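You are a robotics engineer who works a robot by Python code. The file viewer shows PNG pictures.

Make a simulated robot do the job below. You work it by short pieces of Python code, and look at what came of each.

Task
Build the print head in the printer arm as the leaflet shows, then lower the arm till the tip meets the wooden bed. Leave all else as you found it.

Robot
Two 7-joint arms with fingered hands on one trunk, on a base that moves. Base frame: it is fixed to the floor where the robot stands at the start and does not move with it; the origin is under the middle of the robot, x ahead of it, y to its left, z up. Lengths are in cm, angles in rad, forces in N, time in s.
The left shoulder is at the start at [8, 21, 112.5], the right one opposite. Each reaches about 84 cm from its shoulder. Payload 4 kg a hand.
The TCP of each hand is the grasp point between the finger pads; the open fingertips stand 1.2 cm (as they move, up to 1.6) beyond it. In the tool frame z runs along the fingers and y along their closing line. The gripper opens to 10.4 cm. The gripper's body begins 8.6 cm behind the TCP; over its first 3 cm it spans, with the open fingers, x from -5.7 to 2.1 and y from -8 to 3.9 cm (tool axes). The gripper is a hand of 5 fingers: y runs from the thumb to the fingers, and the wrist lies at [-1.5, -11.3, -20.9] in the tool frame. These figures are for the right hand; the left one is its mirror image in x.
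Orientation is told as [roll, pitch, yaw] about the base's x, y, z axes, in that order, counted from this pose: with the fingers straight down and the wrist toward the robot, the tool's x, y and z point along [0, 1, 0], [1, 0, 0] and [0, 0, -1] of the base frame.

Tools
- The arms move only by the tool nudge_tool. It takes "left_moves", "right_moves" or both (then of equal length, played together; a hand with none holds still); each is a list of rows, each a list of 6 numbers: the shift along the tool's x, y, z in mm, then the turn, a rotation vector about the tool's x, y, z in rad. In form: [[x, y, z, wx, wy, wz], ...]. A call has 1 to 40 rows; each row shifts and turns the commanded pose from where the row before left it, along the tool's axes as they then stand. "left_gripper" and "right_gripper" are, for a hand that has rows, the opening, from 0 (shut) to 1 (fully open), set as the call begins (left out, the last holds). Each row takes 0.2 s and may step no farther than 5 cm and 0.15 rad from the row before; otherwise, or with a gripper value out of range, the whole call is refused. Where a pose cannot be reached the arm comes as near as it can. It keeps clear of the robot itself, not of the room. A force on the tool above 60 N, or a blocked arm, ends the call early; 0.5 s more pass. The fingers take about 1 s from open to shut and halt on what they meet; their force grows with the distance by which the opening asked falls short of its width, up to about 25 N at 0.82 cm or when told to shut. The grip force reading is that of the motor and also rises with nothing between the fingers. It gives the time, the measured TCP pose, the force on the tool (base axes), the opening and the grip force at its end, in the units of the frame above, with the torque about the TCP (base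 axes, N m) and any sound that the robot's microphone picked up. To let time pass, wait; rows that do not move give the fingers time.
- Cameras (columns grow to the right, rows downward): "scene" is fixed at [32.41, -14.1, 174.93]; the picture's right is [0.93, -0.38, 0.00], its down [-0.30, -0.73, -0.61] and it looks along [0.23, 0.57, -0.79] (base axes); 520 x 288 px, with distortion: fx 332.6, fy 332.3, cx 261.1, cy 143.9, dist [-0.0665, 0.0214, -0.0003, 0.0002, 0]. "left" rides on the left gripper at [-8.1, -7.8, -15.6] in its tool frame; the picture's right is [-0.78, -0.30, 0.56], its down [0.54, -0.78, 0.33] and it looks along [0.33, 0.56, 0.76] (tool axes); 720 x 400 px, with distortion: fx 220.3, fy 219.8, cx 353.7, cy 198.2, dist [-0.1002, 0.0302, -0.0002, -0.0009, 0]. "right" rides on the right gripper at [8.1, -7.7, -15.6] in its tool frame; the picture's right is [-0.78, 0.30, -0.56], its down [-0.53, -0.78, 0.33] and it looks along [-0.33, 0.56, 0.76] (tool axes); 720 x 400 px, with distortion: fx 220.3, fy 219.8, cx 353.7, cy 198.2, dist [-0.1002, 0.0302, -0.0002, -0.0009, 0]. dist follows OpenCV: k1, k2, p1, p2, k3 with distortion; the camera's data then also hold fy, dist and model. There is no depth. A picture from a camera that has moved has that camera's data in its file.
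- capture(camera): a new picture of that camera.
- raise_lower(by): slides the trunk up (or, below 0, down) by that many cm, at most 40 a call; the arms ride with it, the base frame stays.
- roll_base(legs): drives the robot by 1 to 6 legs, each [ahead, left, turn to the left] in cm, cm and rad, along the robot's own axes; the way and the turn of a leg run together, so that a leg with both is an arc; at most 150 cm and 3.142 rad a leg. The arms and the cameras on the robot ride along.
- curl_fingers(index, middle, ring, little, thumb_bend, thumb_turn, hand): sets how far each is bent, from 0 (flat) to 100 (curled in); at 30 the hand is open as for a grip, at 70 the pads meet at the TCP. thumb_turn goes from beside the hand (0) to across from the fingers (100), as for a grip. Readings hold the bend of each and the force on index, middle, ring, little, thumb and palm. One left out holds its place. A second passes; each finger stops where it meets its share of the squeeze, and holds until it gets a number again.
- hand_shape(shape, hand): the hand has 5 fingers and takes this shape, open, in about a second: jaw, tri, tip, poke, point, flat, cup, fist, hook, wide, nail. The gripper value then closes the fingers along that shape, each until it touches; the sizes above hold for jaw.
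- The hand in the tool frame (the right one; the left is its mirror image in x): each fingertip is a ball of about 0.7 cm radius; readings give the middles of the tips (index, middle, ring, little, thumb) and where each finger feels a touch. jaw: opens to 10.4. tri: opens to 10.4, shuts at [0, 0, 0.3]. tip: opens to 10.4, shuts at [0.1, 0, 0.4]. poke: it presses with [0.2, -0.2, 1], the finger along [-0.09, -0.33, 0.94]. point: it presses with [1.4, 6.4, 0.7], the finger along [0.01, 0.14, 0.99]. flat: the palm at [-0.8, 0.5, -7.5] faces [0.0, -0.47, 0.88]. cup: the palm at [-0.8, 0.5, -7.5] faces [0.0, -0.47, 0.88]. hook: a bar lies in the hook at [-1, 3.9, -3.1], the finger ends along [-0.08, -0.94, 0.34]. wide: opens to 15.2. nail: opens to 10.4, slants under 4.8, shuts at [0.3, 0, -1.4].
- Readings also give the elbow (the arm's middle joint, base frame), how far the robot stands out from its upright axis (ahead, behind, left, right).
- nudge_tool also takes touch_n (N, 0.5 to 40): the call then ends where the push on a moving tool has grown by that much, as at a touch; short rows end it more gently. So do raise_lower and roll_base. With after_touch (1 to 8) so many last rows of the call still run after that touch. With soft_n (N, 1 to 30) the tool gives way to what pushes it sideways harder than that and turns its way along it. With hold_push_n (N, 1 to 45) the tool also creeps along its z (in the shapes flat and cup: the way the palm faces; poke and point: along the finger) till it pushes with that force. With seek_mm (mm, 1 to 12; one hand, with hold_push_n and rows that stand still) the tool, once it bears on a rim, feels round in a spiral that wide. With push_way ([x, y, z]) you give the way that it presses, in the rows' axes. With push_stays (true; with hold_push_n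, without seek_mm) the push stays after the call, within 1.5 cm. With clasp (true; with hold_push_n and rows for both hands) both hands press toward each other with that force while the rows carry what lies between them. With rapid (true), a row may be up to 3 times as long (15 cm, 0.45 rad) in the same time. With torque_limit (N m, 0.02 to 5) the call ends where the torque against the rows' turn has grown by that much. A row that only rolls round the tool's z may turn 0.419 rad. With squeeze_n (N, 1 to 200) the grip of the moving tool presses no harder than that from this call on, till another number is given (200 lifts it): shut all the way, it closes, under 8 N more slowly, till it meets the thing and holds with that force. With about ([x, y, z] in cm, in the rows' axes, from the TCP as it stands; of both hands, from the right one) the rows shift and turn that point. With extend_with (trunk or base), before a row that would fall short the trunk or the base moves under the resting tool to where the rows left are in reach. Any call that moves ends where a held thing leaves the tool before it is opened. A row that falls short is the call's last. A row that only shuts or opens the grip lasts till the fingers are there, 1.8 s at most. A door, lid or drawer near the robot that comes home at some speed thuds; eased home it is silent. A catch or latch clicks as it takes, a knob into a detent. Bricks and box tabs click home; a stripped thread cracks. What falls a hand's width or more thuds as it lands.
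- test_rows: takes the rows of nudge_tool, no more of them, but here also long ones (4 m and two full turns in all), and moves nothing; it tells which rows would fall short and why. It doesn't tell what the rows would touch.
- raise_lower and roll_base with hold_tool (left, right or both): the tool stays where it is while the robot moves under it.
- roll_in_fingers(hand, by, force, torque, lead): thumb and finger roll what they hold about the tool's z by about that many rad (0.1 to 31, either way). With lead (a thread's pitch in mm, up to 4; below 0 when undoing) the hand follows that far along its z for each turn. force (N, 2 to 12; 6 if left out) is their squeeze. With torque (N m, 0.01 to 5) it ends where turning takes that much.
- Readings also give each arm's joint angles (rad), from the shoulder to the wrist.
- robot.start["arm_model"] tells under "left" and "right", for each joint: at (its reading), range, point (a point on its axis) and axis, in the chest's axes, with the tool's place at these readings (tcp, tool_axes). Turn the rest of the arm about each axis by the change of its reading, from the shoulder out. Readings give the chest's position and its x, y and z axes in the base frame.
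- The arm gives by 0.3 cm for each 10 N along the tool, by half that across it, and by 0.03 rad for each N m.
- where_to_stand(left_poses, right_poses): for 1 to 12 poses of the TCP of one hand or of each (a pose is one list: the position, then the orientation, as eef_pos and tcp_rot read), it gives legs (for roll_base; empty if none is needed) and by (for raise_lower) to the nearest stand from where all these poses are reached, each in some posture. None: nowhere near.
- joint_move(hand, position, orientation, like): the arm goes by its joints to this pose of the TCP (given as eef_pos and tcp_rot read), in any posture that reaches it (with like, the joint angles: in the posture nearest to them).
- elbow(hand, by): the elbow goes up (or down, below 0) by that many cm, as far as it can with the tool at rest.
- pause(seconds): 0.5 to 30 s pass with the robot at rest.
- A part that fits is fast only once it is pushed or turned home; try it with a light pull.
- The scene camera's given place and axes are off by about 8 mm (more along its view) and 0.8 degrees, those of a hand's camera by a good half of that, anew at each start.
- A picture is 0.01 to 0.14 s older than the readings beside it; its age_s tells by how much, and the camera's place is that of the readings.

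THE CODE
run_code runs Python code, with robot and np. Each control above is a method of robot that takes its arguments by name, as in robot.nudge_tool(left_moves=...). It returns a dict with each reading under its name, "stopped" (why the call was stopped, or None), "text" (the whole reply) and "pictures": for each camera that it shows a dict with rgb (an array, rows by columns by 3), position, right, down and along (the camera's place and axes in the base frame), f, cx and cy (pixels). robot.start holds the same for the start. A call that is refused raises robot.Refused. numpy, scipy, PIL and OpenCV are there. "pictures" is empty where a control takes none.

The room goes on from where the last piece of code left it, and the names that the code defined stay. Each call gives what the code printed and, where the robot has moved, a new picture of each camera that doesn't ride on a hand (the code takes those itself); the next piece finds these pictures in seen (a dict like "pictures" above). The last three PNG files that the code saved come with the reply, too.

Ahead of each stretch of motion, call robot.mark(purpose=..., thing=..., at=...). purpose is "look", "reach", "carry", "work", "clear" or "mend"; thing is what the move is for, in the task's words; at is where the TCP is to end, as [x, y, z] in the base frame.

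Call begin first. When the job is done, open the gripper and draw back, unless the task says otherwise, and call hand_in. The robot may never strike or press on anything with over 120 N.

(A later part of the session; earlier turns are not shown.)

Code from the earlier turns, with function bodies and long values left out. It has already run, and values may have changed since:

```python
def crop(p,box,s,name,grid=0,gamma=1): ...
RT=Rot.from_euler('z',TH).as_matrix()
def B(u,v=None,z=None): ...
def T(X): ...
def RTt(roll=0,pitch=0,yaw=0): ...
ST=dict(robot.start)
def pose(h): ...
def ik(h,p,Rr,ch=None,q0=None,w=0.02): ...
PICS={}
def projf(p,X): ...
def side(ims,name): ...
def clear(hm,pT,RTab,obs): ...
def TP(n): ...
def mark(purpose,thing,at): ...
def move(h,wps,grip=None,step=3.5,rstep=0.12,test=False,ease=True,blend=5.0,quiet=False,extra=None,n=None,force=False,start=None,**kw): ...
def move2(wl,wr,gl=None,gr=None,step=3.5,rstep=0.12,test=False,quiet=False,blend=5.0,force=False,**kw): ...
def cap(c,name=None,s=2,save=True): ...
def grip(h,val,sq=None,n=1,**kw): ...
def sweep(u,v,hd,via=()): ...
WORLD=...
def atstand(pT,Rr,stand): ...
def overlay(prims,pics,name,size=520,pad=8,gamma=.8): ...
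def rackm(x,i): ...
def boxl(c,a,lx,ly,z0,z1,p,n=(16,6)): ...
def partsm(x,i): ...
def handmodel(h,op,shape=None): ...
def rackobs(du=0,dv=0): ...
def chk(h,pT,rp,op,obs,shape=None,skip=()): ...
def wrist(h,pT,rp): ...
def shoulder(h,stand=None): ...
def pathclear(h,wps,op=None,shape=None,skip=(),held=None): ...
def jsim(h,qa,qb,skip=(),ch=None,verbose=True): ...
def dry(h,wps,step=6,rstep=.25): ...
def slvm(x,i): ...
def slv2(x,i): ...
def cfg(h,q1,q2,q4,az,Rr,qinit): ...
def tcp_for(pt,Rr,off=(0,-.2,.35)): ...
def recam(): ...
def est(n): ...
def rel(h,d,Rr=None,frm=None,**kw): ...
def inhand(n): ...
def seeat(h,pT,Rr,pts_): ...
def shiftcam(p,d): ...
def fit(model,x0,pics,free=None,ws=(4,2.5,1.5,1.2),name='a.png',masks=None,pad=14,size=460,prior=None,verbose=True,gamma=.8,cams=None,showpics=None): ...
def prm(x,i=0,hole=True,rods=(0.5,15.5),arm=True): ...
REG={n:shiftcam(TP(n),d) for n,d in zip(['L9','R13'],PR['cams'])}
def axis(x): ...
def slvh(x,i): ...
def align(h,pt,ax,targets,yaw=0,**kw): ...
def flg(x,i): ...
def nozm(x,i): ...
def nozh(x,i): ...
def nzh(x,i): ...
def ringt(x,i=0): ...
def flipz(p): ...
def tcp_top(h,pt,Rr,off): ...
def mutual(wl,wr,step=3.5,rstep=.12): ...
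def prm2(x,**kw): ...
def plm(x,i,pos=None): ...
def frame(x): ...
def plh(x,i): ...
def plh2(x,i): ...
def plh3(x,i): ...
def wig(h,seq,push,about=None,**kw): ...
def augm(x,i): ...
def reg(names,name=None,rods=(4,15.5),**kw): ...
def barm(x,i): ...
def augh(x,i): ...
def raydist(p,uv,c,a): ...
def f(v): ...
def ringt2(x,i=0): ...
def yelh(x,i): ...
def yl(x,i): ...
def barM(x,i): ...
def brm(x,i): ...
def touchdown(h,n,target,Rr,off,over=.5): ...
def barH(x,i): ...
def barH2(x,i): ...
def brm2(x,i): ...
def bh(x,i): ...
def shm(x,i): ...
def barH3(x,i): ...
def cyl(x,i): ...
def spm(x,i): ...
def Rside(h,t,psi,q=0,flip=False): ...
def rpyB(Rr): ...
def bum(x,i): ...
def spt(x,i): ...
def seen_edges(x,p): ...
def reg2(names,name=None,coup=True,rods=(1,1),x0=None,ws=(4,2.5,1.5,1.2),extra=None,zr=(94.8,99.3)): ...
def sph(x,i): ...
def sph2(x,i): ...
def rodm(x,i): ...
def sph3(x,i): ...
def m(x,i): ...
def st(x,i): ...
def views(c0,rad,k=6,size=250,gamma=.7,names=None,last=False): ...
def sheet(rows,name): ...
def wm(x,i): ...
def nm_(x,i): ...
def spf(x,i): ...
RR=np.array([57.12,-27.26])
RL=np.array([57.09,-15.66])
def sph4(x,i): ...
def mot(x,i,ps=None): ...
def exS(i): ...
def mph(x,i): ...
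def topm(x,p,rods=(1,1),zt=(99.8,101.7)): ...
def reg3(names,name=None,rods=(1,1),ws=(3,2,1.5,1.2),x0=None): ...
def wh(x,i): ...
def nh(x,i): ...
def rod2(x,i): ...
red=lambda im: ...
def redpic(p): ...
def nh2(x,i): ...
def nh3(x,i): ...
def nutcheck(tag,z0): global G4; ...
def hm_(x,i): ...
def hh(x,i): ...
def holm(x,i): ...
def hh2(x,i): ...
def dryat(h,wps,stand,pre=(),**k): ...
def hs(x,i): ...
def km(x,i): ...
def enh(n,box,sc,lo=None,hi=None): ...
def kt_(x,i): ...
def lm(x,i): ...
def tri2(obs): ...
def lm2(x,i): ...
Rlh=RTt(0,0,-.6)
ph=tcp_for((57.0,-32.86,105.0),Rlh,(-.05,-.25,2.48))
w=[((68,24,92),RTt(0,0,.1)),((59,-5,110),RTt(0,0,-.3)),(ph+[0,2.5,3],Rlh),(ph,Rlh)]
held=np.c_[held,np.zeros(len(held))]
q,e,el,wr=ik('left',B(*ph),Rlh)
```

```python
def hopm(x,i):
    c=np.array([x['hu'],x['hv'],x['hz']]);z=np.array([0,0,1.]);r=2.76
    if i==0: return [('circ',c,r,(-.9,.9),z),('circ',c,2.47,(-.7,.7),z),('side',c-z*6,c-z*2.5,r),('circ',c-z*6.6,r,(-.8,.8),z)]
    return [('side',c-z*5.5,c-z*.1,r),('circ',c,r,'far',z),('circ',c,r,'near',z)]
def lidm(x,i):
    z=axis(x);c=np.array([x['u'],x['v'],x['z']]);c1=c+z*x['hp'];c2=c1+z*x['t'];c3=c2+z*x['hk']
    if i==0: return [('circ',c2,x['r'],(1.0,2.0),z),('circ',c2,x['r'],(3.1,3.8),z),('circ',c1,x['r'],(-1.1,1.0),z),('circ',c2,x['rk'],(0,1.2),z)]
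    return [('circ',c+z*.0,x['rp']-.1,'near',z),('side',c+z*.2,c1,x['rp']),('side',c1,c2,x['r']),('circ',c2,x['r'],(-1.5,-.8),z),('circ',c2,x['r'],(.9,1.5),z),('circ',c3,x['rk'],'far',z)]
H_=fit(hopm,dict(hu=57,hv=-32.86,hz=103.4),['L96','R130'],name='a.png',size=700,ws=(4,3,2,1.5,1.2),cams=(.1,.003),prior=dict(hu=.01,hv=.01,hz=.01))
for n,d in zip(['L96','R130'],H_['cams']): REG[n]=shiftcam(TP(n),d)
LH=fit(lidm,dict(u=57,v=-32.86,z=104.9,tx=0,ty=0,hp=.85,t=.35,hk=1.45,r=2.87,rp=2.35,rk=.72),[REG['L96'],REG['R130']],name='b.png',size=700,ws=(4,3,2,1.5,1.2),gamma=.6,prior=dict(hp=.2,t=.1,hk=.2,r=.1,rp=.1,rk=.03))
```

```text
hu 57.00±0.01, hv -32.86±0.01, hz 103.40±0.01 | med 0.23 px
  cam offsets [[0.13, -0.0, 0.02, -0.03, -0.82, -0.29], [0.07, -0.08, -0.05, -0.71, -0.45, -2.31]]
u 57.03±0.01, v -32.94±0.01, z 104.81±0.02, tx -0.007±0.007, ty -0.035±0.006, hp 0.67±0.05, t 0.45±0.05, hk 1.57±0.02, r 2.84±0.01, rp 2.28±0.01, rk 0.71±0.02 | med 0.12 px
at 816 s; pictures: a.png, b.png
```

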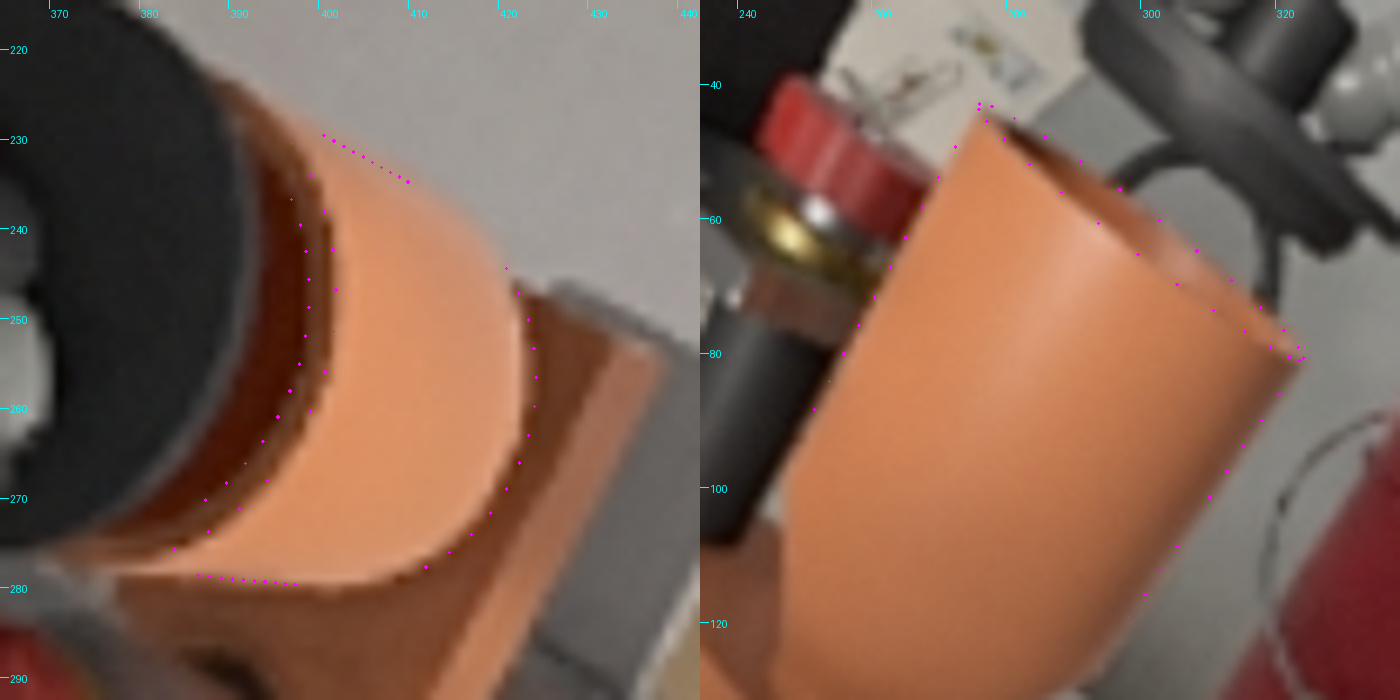

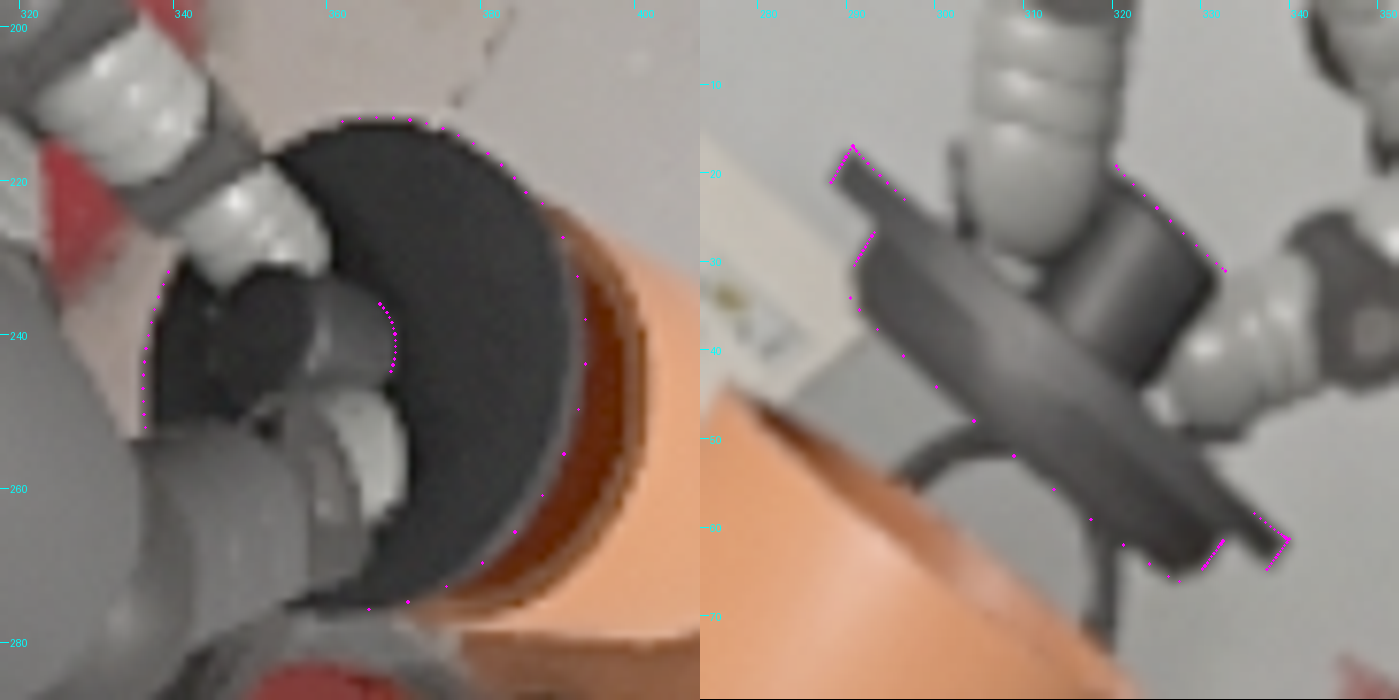

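```python
r=align('left',[LH['u'],LH['v'],LH['z']],[LH['tx'],LH['ty'],1],[[57.0,-32.86,103.7],[57.0,-32.86,102.45]],step=.3,touch_n=2.2,ease=False,blend=.6)
cap('left','L97',save=False);cap('right','R131',save=False)
side([crop(PICS['L97'],(325,200,435,300),7,'/tmp/x.jpg',gamma=.6),crop(PICS['R131'],(255,10,355,110),7,'/tmp/x.jpg',gamma=.6)],'a.png')
```

```text
STOPPED: stopped in row 8 (left hand): the force on the tool changed by as much as was asked; the commanded pose now lies on the row's line, as far along as the tool got
left [ 57.08 -32.9  105.15] rpy [-0.026, -0.021, -0.598] F [-0.2  0.3  0.3] open 1.26 ff [5.5, 0.0, 0.0, 0.0, 5.7, 0.1] q [-0.1, 1.68, -1.2, 1.12, 1.02, -1.48, 0.82] elb [ 47.   4. 115.]
 t 818.0 base [ 5.92 -6.31] -0.252 chest z 112.13
   left_touch : [[-0.17, 0.62, 0.39], None, None, None, [0.04, -1.05, 0.18]]
   right_touch : [[0.03, 1.28, 0.26], None, None, None, [-0.1, -1.24, 0.07]]
   stops so far : 1
   stopped in row 8 (left hand) : the force on the tool changed by as much as was asked; the commanded pose now lies on the row's line, as far along as the tool got
at 818 s; pictures: scene, a.png
```

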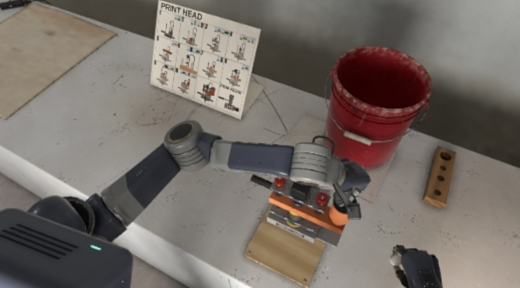

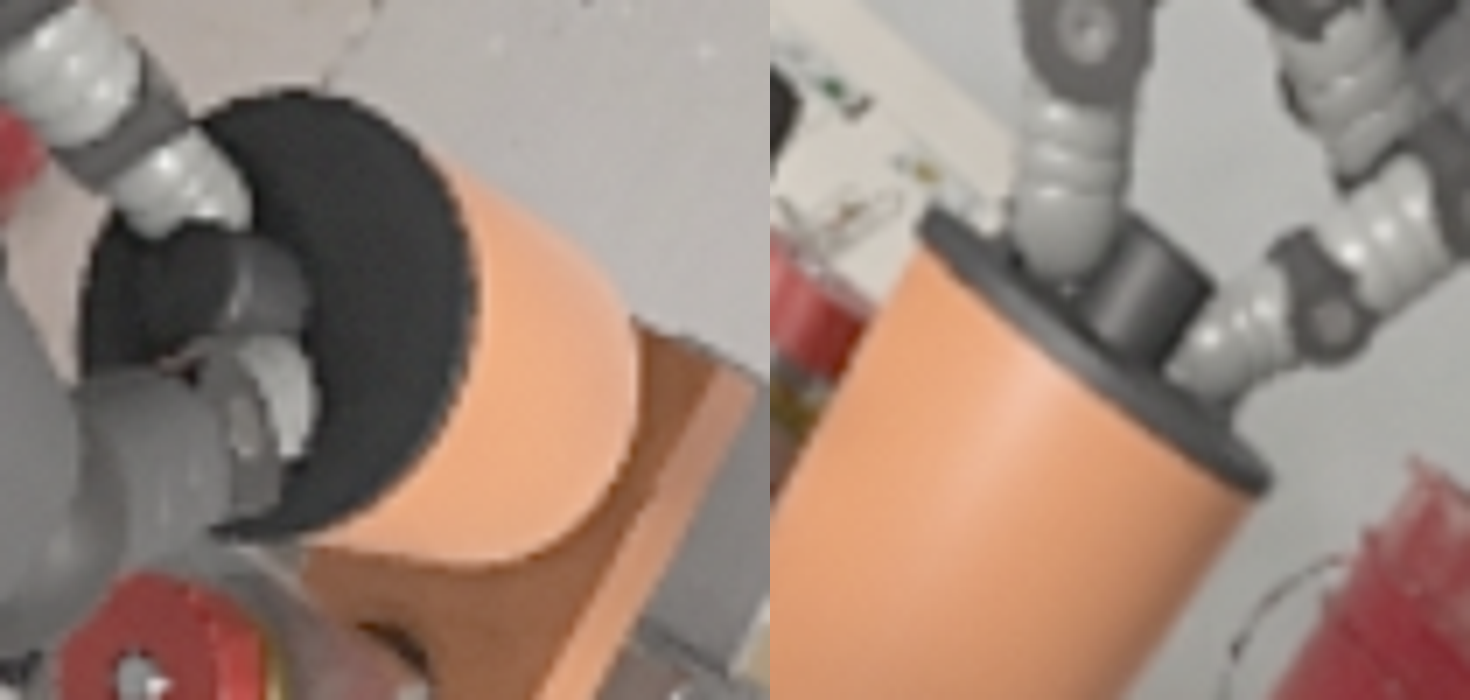

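```python
WORLD['hop']=('c',(57.0,-32.86),2.87,94.3,103.85);WORLD['hk']=('c',(57.0,-32.86),.75,103.8,105.4)
P0=TP('L97');pp,RR_=pose('left');Rt=RT.T@RR_;camT={k:Rt.T@(P0[k]-(T(pp) if k=='position' else 0)) for k in('position','right','down','along')}
def camat(pT,Rr):
    Rt=RT.T@Rr;d=dict(P0)
    for k in camT: d[k]=Rt@camT[k]+(np.array(pT) if k=='position' else 0)
    return d
tg=np.array([57.11,-21.45,104.5]);hm=handmodel('left',3.2,'tip')
for pit in (-.6,-.8):
  for yaw in (-.3,-.5,-.7):
    for ro in (0,-.3,.3):
        Rr=RTt(ro,pit,yaw);cam=np.array([41,-7,104.6]);pT=cam-RT.T@Rr@camT['position'];c=camat(pT,Rr);uv=projf(c,tg[None])[0]
        cl=min(clear(hm,pT,RT.T@Rr,WORLD).values());q,e,el,wr=ik('left',B(*pT),Rr)
        print(pit,yaw,ro,pT.round(1),uv.round(0),'clear %.1f'%cl,q.round(1),round(e,1),el.round(0))
```

```text
-0.6 -0.3 0 [57.5 -3.8 96.5] [470.   7.] clear 8.1 [ 1.   1.2 -1.7  2.3  0.1 -1.3  1.3] 0.0 [ 38.  34. 103.]
-0.6 -0.3 -0.3 [57.  -8.7 95.2] [434.  66.] clear 3.5 [ 1.1  0.9 -1.6  2.2  0.1 -0.9  1.1] 0.0 [33. 32. 94.]
-0.6 -0.3 0.3 [57.1  0.6 99. ] [ 519. -108.] clear 11.9 [ 0.9  1.5 -1.7  2.4  0.2 -1.6  1.4] 0.0 [ 42.  32. 110.]
-0.6 -0.5 0 [57.8 -7.1 96.5] [418.  50.] clear 4.3 [ 1.1  1.1 -1.6  2.2  0.2 -1.   1. ] 0.0 [36. 33. 99.]
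-0.6 -0.5 -0.3 [ 56.3 -11.8  95.2] [386.  88.] clear -0.1 [ 1.1  0.9 -1.6  2.1  0.4 -0.8  0.9] 0.0 [33. 31. 94.]
-0.6 -0.5 0.3 [58.3 -2.7 99. ] [448.  -6.] clear 8.6 [ 1.   1.4 -1.6  2.3  0.1 -1.4  1.2] 0.0 [ 40.  33. 107.]
-0.6 -0.7 0 [ 57.4 -10.5  96.5] [376.  85.] clear 0.4 [ 1.   1.1 -1.5  2.2  0.4 -0.9  0.8] 0.0 [36. 32. 98.]
-0.6 -0.7 -0.3 [ 55.1 -14.8  95.2] [342. 109.] clear -1.8 [ 1.1  1.  -1.5  2.1  0.7 -0.6  0.6] 0.0 [35. 31. 95.]
-0.6 -0.7 0.3 [58.8 -6.3 99. ] [407.  50.] clear 5.0 [ 1.   1.3 -1.6  2.2  0.2 -1.1  1. ] 0.0 [ 39.  33. 104.]
-0.8 -0.3 0 [58.7 -4.2 99.7] [497.  56.] clear 8.5 [ 1.1  1.2 -1.8  2.3 -0.2 -1.2  1.4] 0.0 [ 37.  34. 103.]
-0.8 -0.3 -0.3 [58.5 -9.1 98.5] [450. 111.] clear 3.3 [ 1.2  0.8 -1.6  2.2 -0.1 -0.8  1.1] 0.0 [30. 30. 91.]
-0.8 -0.3 0.3 [ 57.9   0.4 101.8] [564. -47.] clear 12.9 [ 0.9  1.5 -1.8  2.4 -0.1 -1.7  1.5] 0.0 [ 42.  31. 111.]
-0.8 -0.5 0 [59.  -7.8 99.7] [446.  93.] clear 4.7 [ 1.1  1.  -1.6  2.2 -0.1 -0.9  1.1] 0.0 [34. 32. 96.]
-0.8 -0.5 -0.3 [ 57.7 -12.5  98.5] [404. 132.] clear -0.3 [ 1.1  0.7 -1.5  2.1  0.3 -0.6  0.7] 0.0 [31. 29. 90.]
-0.8 -0.5 0.3 [ 59.   -3.1 101.8] [489.  36.] clear 9.8 [ 1.   1.4 -1.7  2.3 -0.1 -1.3  1.3] 0.0 [ 39.  33. 107.]
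-0.8 -0.7 0 [ 58.4 -11.3  99.7] [404. 124.] clear 1.2 [ 1.1  0.9 -1.5  2.2  0.2 -0.7  0.7] 0.0 [33. 31. 93.]
-0.8 -0.7 -0.3 [ 56.3 -15.8  98.5] [362. 152.] clear -1.1 [ 1.1  0.9 -1.5  2.1  0.6 -0.5  0.6] 0.0 [33. 30. 93.]
-0.8 -0.7 0.3 [ 59.4  -6.8 101.8] [445.  85.] clear 6.2 [ 1.1  1.2 -1.6  2.3 -0.1 -1.   1. ] 0.0 [ 37.  33. 101.]
at 818 s; pictures: none, as the robot has not moved
```

```python
pn=T(pose('left')[0]);Rc2=RTt(0,-.8,-.5);pc2=np.array([58.3,-6.5,99.7])
Rk2=RTt(0,0,.15);pk2=tcp_for((57.11,-21.45,105.5),Rk2,(.05,-.05,1.3));print(pk2)
wl_=[(pn+[0,1,4.5],None),((58,-12,110),RTt(0,-.4,-.5)),(pc2,Rc2)]
wr_=[((50,-46,104),RTt(0,-.35,.4)),((51,-36,110),RTt(0,-.1,.25)),(pk2+[-.5,-1.5,2.5],Rk2),(pk2,Rk2)]
pathclear('left',wl_,op=3.2);pathclear('right',wr_,held=np.array([[0,0,.6,1.45,0]]));mutual(wl_,wr_);move2(wl_,wr_,test=True)
```

```text
[ 57.17 -21.49 106.8 ]
clearance (cm, at share of path): {'hop': (1.2, 0.03), 'hk': (0.9, 0.03)}
clearance (cm, at share of path): {'msh': (0.1, 1.0), 'mot': (1.4, 1.0)}
hands apart min 8.2 at row 7 of 13
13 every row is in reach
left fingertips at the last pose, as now bent (base frame): [[49.4, 33.3, 100.0], [44.1, 33.2, 103.5], [43.0, 34.6, 103.8], [42.4, 35.7, 104.1], [47.5, 33.0, 98.4]]
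right fingertips at the last pose, as now bent (base frame): [[58.4, 22.3, 106.3], [57.8, 20.2, 112.6], [58.9, 19.1, 113.3], [59.7, 18.1, 113.8], [56.2, 19.6, 106.5]]
at 818 s; pictures: scene
```

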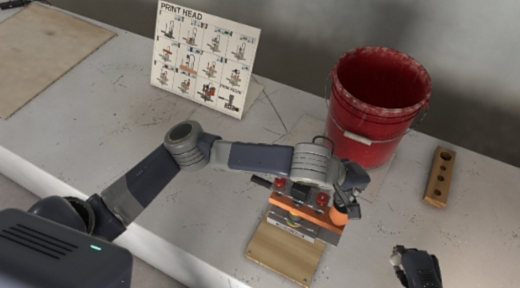

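```python
mark('clear','hopper lid',pn+[0,0,2.5])
rel('left',[[0,0,.05]],grip=.3,n=3);print(ST['left_fingertips'])
rel('left',[[0,0,2.2]],n=2)
mark('carry','white knob',[57.15,-21.5,104.7])
move2(wl_,wr_,step=3,rstep=.11)
cap('left','L98',s=1.5);cap('right','R132',s=1.5)
```

```text
left [ 57.1  -32.9  105.16] rpy [-0.026, -0.021, -0.598] F [ 0.2 -0.1  0.2] open 3.28 ff [0.0, 0.0, 0.0, 0.0, 0.0, 0.1] q [-0.1, 1.68, -1.2, 1.12, 1.02, -1.48, 0.82] elb [ 47.   4. 115.]
 t 819.9 base [ 5.92 -6.31] -0.252 chest z 112.13
   right_touch : [[0.05, 1.34, 0.2], None, None, None, [-0.06, -1.16, 0.12]]
   stops so far : 1
[[0.03, 2.37, 0.36], [0.87, -0.43, -4.73], [2.5, -0.76, -5.52], [3.7, -0.79, -6.26], [-0.06, -2.29, 0.21]]
left [ 57.08 -32.9  107.32] rpy [-0.026, -0.021, -0.596] F [ 0.5 -0.5 -0.1] open 2.97 ff [0.1, 0.0, 0.0, 0.0, 0.0, 0.0] q [-0.12, 1.72, -1.18, 1.08, 1.04, -1.51, 0.8] elb [ 47.   3. 116.]
 t 820.6 base [ 5.92 -6.31] -0.252 chest z 112.13
   right_touch : [[-0.03, 1.34, 0.24], None, None, None, [0.02, -1.16, 0.14]]
   stops so far : 1
left [58.34 -6.33 99.67] rpy [-0.004, -0.792, -0.505] F [ 0.4  0.2 -0.1] open 2.96 ff [0.0, 0.0, 0.0, 0.0, 0.0, 0.0] q [1.18, 0.96, -1.61, 2.28, -0.02, -0.9, 0.99] elb [32. 33. 95.]
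right [ 57.11 -21.42 106.72] rpy [-0.003, 0.001, 0.148] F [ 0.8  0.3 -0.4] open 2.32 ff [5.1, 0.0, 0.0, 0.0, 4.9, 0.0] q [0.28, 1.52, -0.92, 1.53, 1.02, -1.72, 0.61] elb [ 33. -45. 109.]
 t 824.8 base [ 5.92 -6.31] -0.252 chest z 112.17
   right_touch : [[0.02, 1.28, 0.23], None, None, None, [-0.05, -1.18, 0.1]]
   stops so far : 1
at 825 s; pictures: scene, L98.png, R132.png
```

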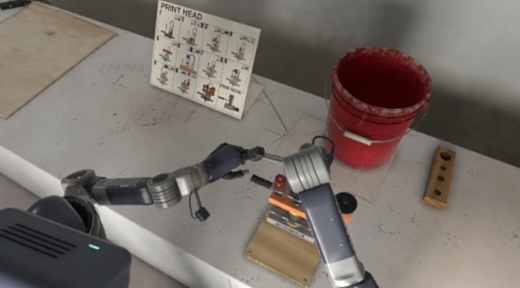

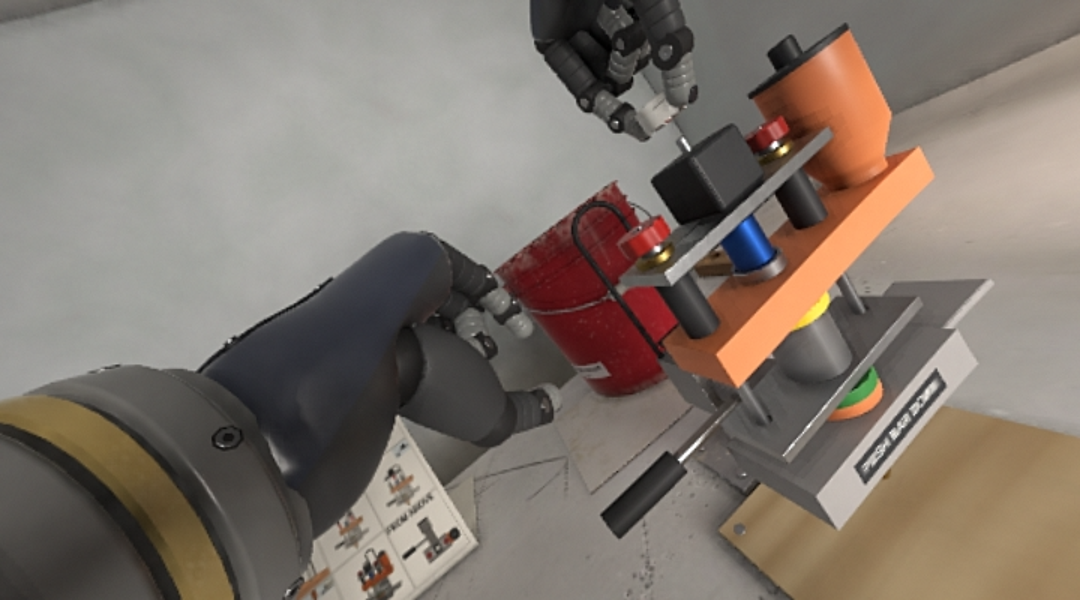

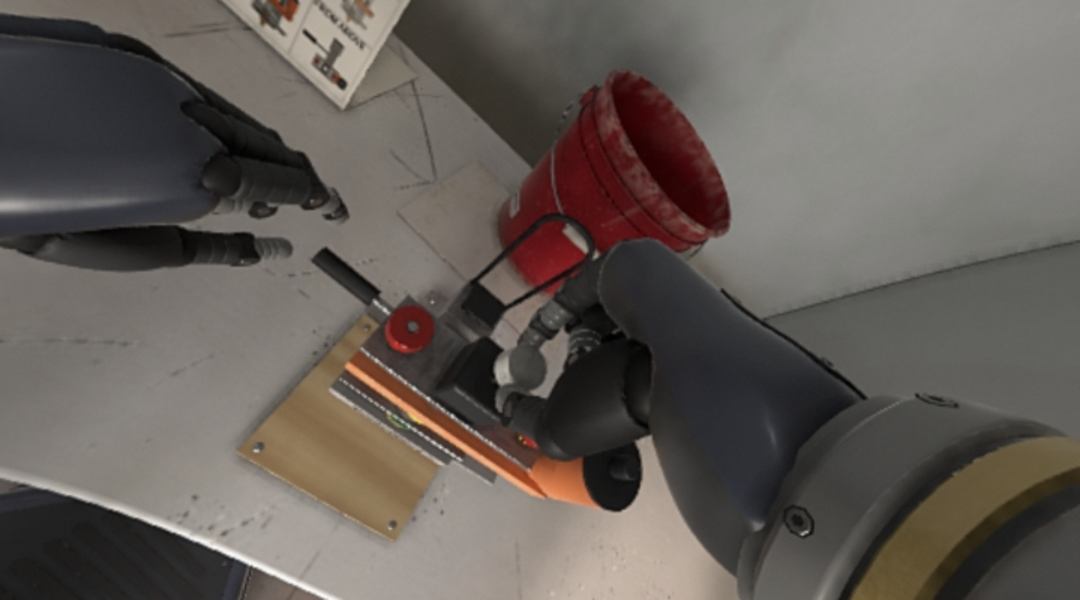

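```python
side([crop(PICS['L98'],(410,45,490,125),9.5,'/tmp/x.jpg',gamma=.7),crop(PICS['R132'],(290,210,375,295),9,'/tmp/x.jpg',gamma=.55)],'a.png')
```

```text
at 825 s; pictures: a.png
```

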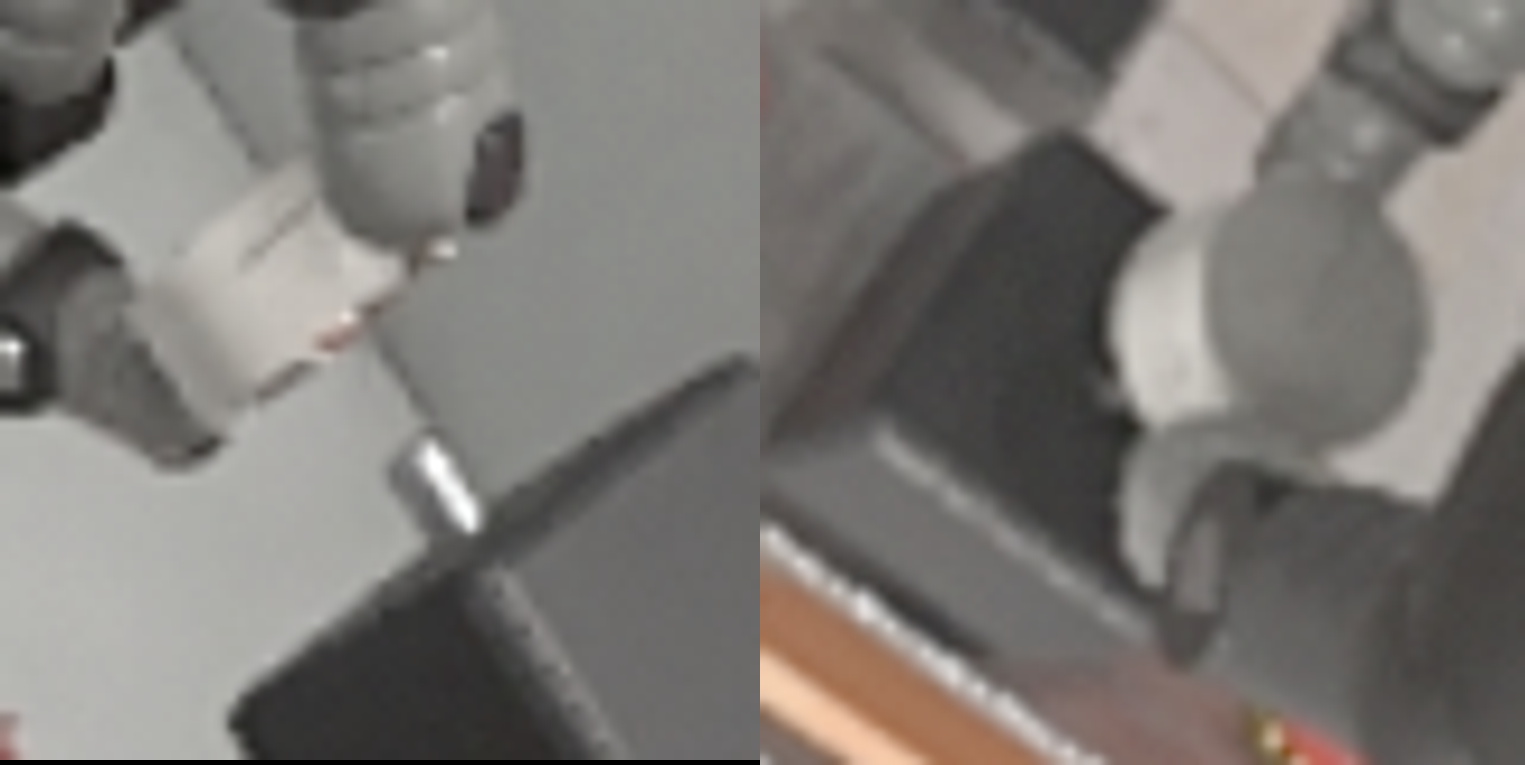

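```python
def motm(x,p,shaft=True,hide=()):
    f,e,z=frame(dict(a=x['pa'],tx=x['ptx'],ty=x['pty']));c=np.array([x['pu'],x['pv'],x['pz']]);A=lambda a,b,k:c+a*2.47*f+b*7.5*e+k*.83*z;M=lambda a,b,k:c+a*1.96*f+b*1.96*e+(.83+k*x['mh'])*z;S=lambda h:np.array([x['su'],x['sv'],h])
    hi=p['position'][2]>110;pr=[('line',A(-1,-1,0),A(-1,1,0)),('line',A(-1,-1,1),A(-1,1,1))]
    if hi:
        pr+=[('line',A(1,0.3,1),A(1,1,1),5),('line',A(-1,1,1),A(1,1,1),8),('line',M(1,1,1),M(1,.2,1),6),('line',M(1,1,0),M(1,1,1),5),('circ',np.r_[RL,101.55],1.33,'far')]
        if shaft: pr+=[('line',M(1,.2,1),M(1,-1,1),6),('line',M(1,-1,1),M(-1,-1,1),6),('circ',S(x['sz']),.26,'full')]
    else:
        pr+=[('line',M(1,1,0),M(1,1,1),8),('line',M(-1,-1,0),M(-1,-1,1),8),('line',M(1,1,1),M(1,-1,1),8) if p['position'][2]>103.3 else ('line',M(-1,1,1),M(-1,-1,1),8),('side',S(103.45),S(x['sz']),x['sr']),('line',S(x['sz'])+[-.15,-.15,0],S(x['sz'])+[.15,.15,0],4)]
        pr+=[('side',np.r_[cc,94.6],np.r_[cc,97.6],1.0) for cc in (RL,RR)]
    return pr
nms=['R132','L98','R118','L91'];ps=[TP('R132'),TP('L98'),REG['R118'],REG['L91']]
M0=dict(pu=57.09,pv=-21.5,pz=98.72,pa=-.004,ptx=.008,pty=0,mh=3.64,su=57.1,sv=-21.48,sz=104.45,sr=.28)
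MM=fit(lambda x,i:motm(x,ps[i],shaft=i==2),M0,ps,ws=(3,2,1.5,1.2),masks='hand',cams=(.1,.003),prior=dict(pu=.02,pv=.02,pz=.03,pa=.005,ptx=.01,pty=.01),name='a.png',size=760,gamma=.6,showpics=[0,1])
for n,q,d in zip(nms,ps,MM['cams']): REG[n]=shiftcam(q,d)
```

```text
pu 57.08±0.01, pv -21.50±0.01, pz 98.69±0.02, pa -0.00±0.00, ptx -0.00±0.00, pty -0.00±0.00, mh 3.65±0.02, su 56.95±0.02, sv -21.49±0.02, sz 104.26±0.03, sr 0.10±0.01 | med 0.19 px
  cam offsets [[-0.04, -0.04, 0.04, -1.76, 0.39, 1.32], [0.02, -0.08, -0.04, 0.39, 0.17, 0.7], [-0.03, 0.02, -0.01, -0.26, 0.51, -0.05], [0.05, 0.0, -0.01, -0.44, 0.54, -0.36]]
at 825 s; pictures: a.png
```

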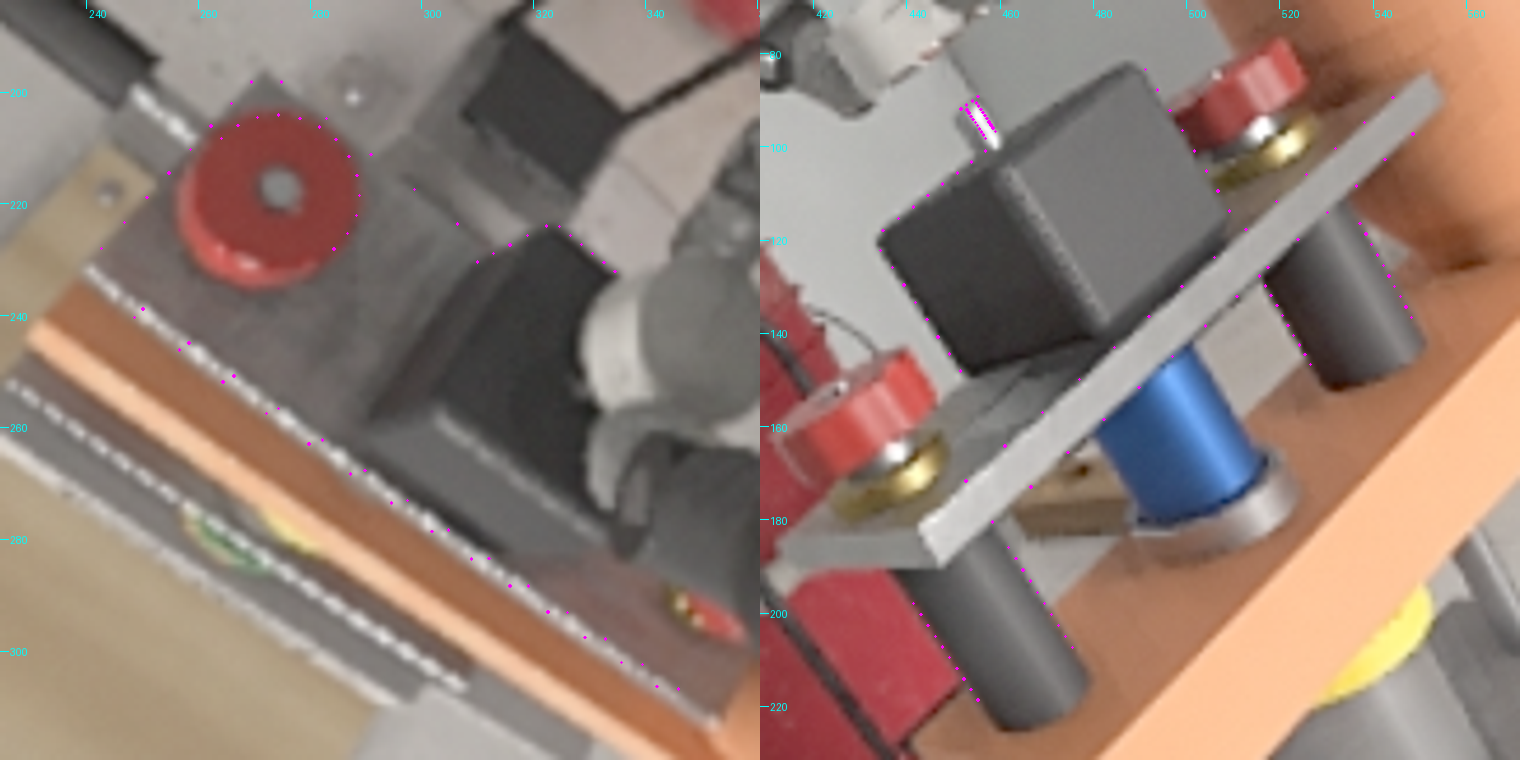

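```python
def motm2(x,p):
    return [q for q in motm(x,p,shaft=False) if not(q[0]=='side' and q[1][2]>103) and not(q[0]=='line' and q[1][2]>104)]+([('line',*(lambda f,e,z,c:(c-1.96*f+1.96*e+.83*z,c-1.96*f-.2*e+.83*z))(*frame(dict(a=x['pa'],tx=x['ptx'],ty=x['pty'])),np.array([x['pu'],x['pv'],x['pz']])),5)] if p['position'][2]>110 else [])
def regm(nms,name=None):
    ps=[TP(n) for n in nms]
    x=fit(lambda x,i:motm2(x,ps[i]),dict(pu=57.08,pv=-21.5,pz=98.69,pa=-.003,ptx=0,pty=0,mh=3.65,su=57,sv=-21,sz=104.4,sr=.28),ps,free=['pa','ptx','pty'],ws=(3,2,1.5,1.2),masks='hand',cams=(.1,.003),prior=dict(pa=.005,ptx=.005,pty=.005),name=name,size=760,gamma=.6)
    for n,q,d in zip(nms,ps,x['cams']): REG[n]=shiftcam(q,d)
regm(['R132','L98'])
def knm(x,i):
    z=axis(x);c=np.array([x['u'],x['v'],x['z']]);c1=c+z*x['h']
    if i==0: return [('circ',c1,x['r']-.04,(1.7,4.4),z),('circ',c,x['r'],(-.2,1.5),z),('circ',c1,x['r']-.06,(-.2,1.2),z)]
    return [('circ',c,x['r']-.03,(-1.3,1.3),z),('circ',c1,x['r']-.03,(-1.2,0.1),z)]
pp,RR_=pose('right');k0=T(pp+RR_@np.array([.1,-.05,1.3]));print(k0)
KH=fit(knm,dict(u=k0[0],v=k0[1],z=k0[2],tx=0,ty=0,h=1.42,r=1.3),[REG['R132'],REG['L98']],name='a.png',size=760,gamma=.6,ws=(3,2,1.5,1.2),prior=dict(h=.05,r=.03,tx=.15,ty=.15),pad=10)
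def shm(x,i): return [('side',np.array([57.08,-21.5,103.2]),np.array([57.08,-21.5,104.35]),.27),('circ',np.array([57.08,-21.5,104.3]),.27,'full')]
fit(shm,dict(a=0),[REG['L98'],REG['R118'],REG['L91']],free=[],name='b.png',size=500,gamma=.6,pad=8);
```

```text
pa -0.00±0.00, ptx -0.00±0.00, pty 0.00±0.00 | med 0.20 px
  cam offsets [[-0.03, -0.04, 0.03, -1.75, 0.2, 1.34], [0.02, -0.08, -0.04, 0.38, 0.18, 0.78]]
[ 57.04 -21.33 105.42]
u 57.19±0.02, v -21.56±0.02, z 105.47±0.02, tx 0.041±0.015, ty 0.036±0.017, h 1.44±0.02, r 1.33±0.01 | med 0.24 px
at 825 s; pictures: a.png, b.png
```

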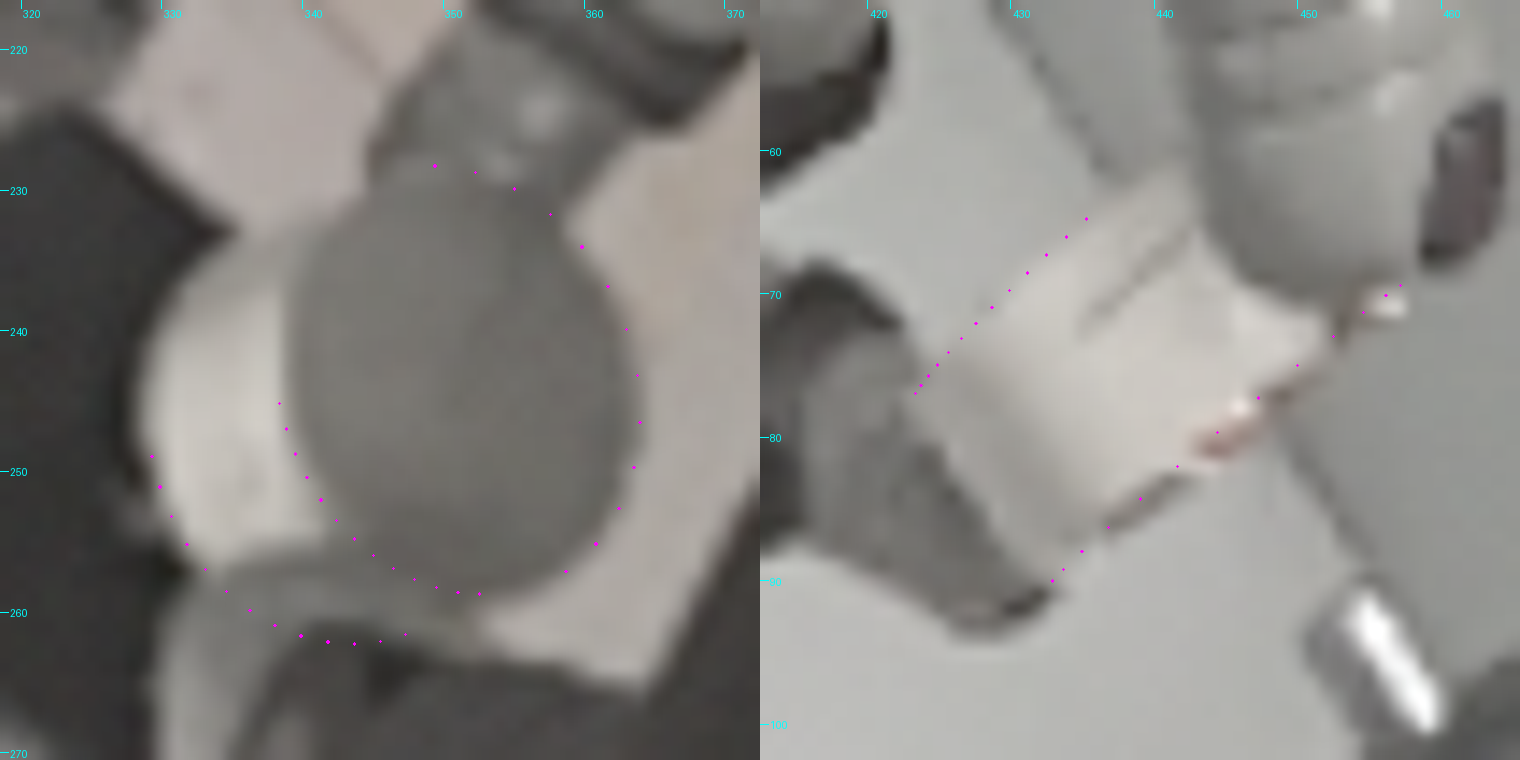

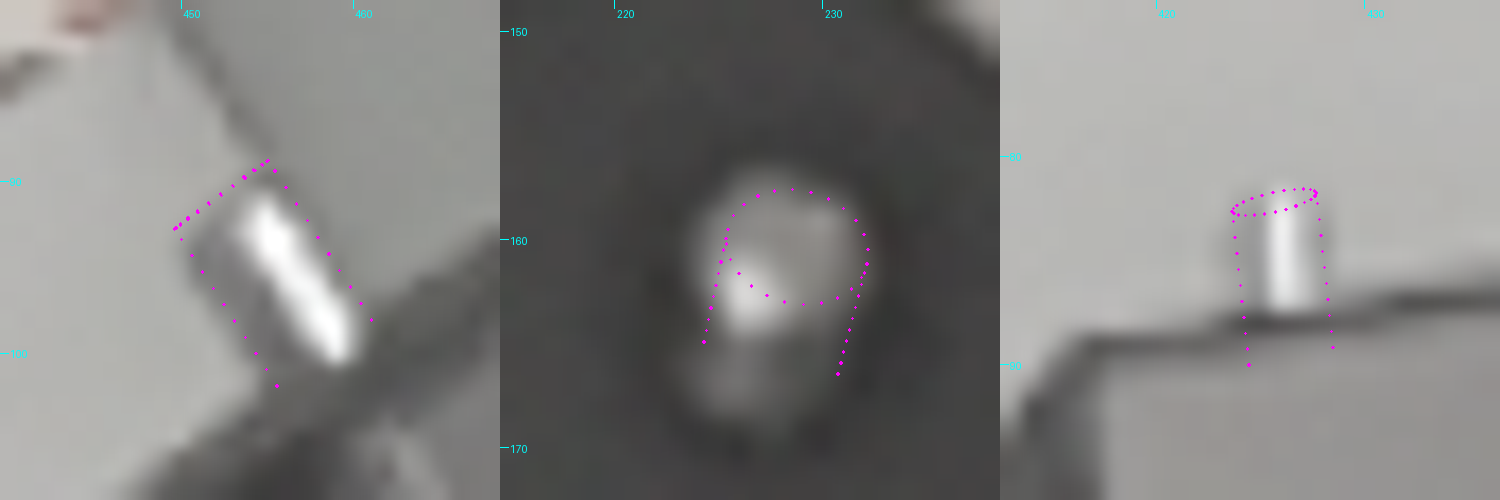

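```python
def knm(x,i):
    z=axis(x);c=np.array([x['u'],x['v'],x['z']]);c1=c+z*x['h']
    if i==0: return [('circ',c1,x['rt'],(1.7,3.9),z),('circ',c,x['r'],(-1.25,.3),z),('circ',c1,x['rt'],(-1.2,.5),z)]
    return [('circ',c,x['r']-.03,(-1.0,.9),z),('circ',c1,x['rt'],(-1.1,0.0),z)]
KH=fit(knm,dict(u=57.19,v=-21.52,z=105.47,tx=0.02,ty=0.02,h=1.44,r=1.3,rt=1.27),[REG['R132'],REG['L98']],name='a.png',size=760,gamma=.6,ws=(2,1.5,1.2),prior=dict(h=.05,r=.03,rt=.05,tx=.15,ty=.15),pad=10)
print(T(pp+RR_@np.mean(np.array(ST['right_fingertips'])[[0,4]],0)).round(2))
```

```text
u 57.21±0.02, v -21.53±0.02, z 105.41±0.03, tx 0.033±0.018, ty -0.015±0.021, h 1.46±0.02, r 1.33±0.02, rt 1.28±0.02 | med 0.16 px
[ 57.03 -21.44 106.4 ]
at 825 s; pictures: a.png
```

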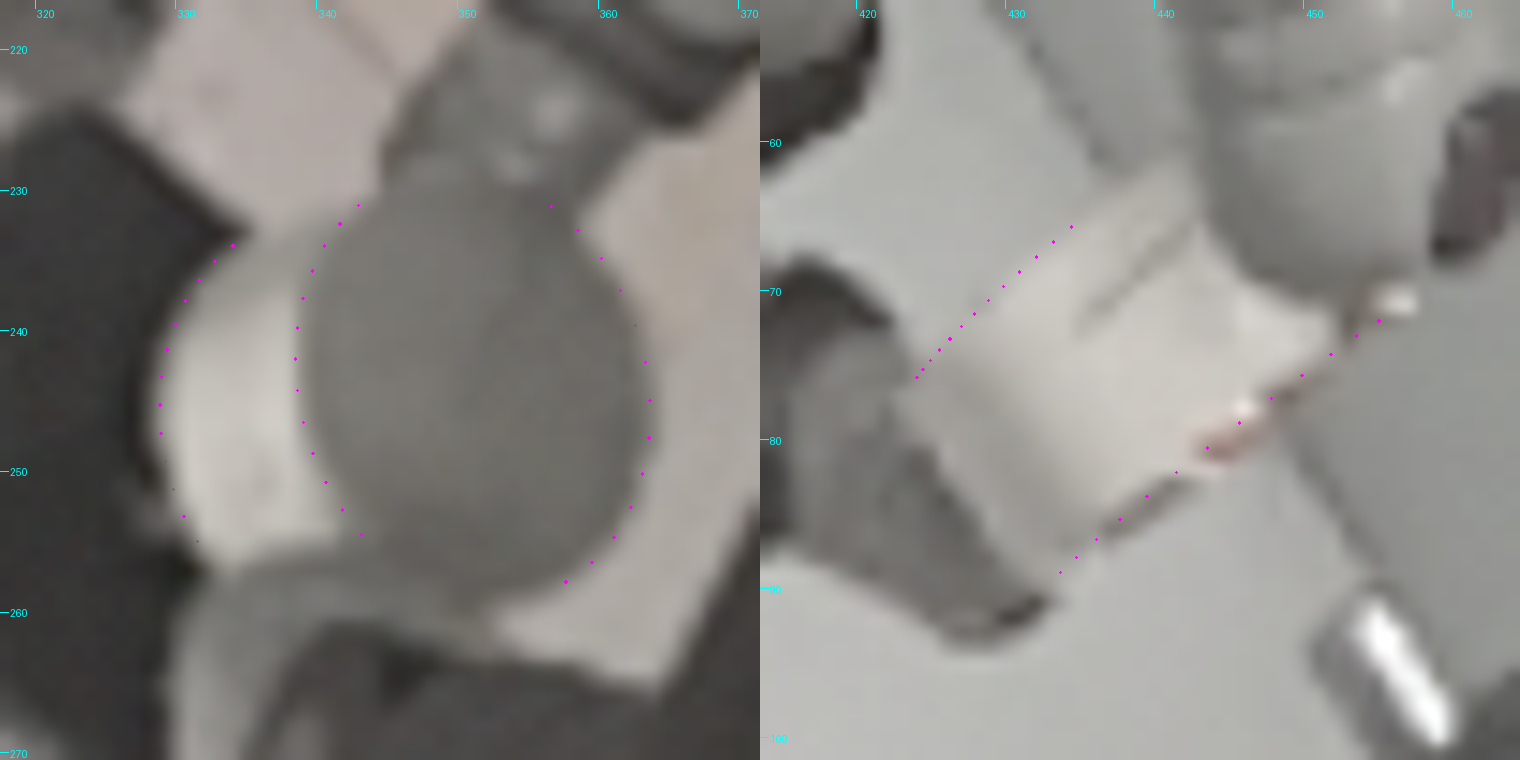

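```python
z0=T(pose('right')[0])[2]
r=align('right',[57.2,-21.53,105.43],[.03,0,1],[[57.08,-21.5,104.7],[57.08,-21.5,103.0]],step=.25,touch_n=2.2,ease=False,blend=.5)
print('knob bottom z',105.43-(z0-T(pose('right')[0])[2]))
cap('left','L99',save=False);cap('right','R133',save=False)
side([crop(PICS['L99'],(415,55,495,135),9.5,'/tmp/x.jpg',gamma=.7),crop(PICS['R133'],(290,210,375,295),9,'/tmp/x.jpg',gamma=.55)],'a.png')
```

```text
STOPPED: stopped in row 10 (right hand): the force on the tool changed by as much as was asked; the commanded pose now lies on the row's line, as far along as the tool got
right [ 56.97 -21.45 104.72] rpy [-0.0, -0.028, 0.148] F [ 1.1 -0.8  6.4] open 2.21 ff [0.0, 0.0, 0.0, 0.0, 0.1, 0.0] q [0.31, 1.45, -0.94, 1.6, 0.97, -1.68, 0.63] elb [ 33. -46. 108.]
 t 827.7 base [ 5.92 -6.31] -0.252 chest z 112.17
   stops so far : 1
   stopped in row 10 (right hand) : the force on the tool changed by as much as was asked; the commanded pose now lies on the row's line, as far along as the tool got
knob bottom z 103.43
at 828 s; pictures: scene, a.png
```

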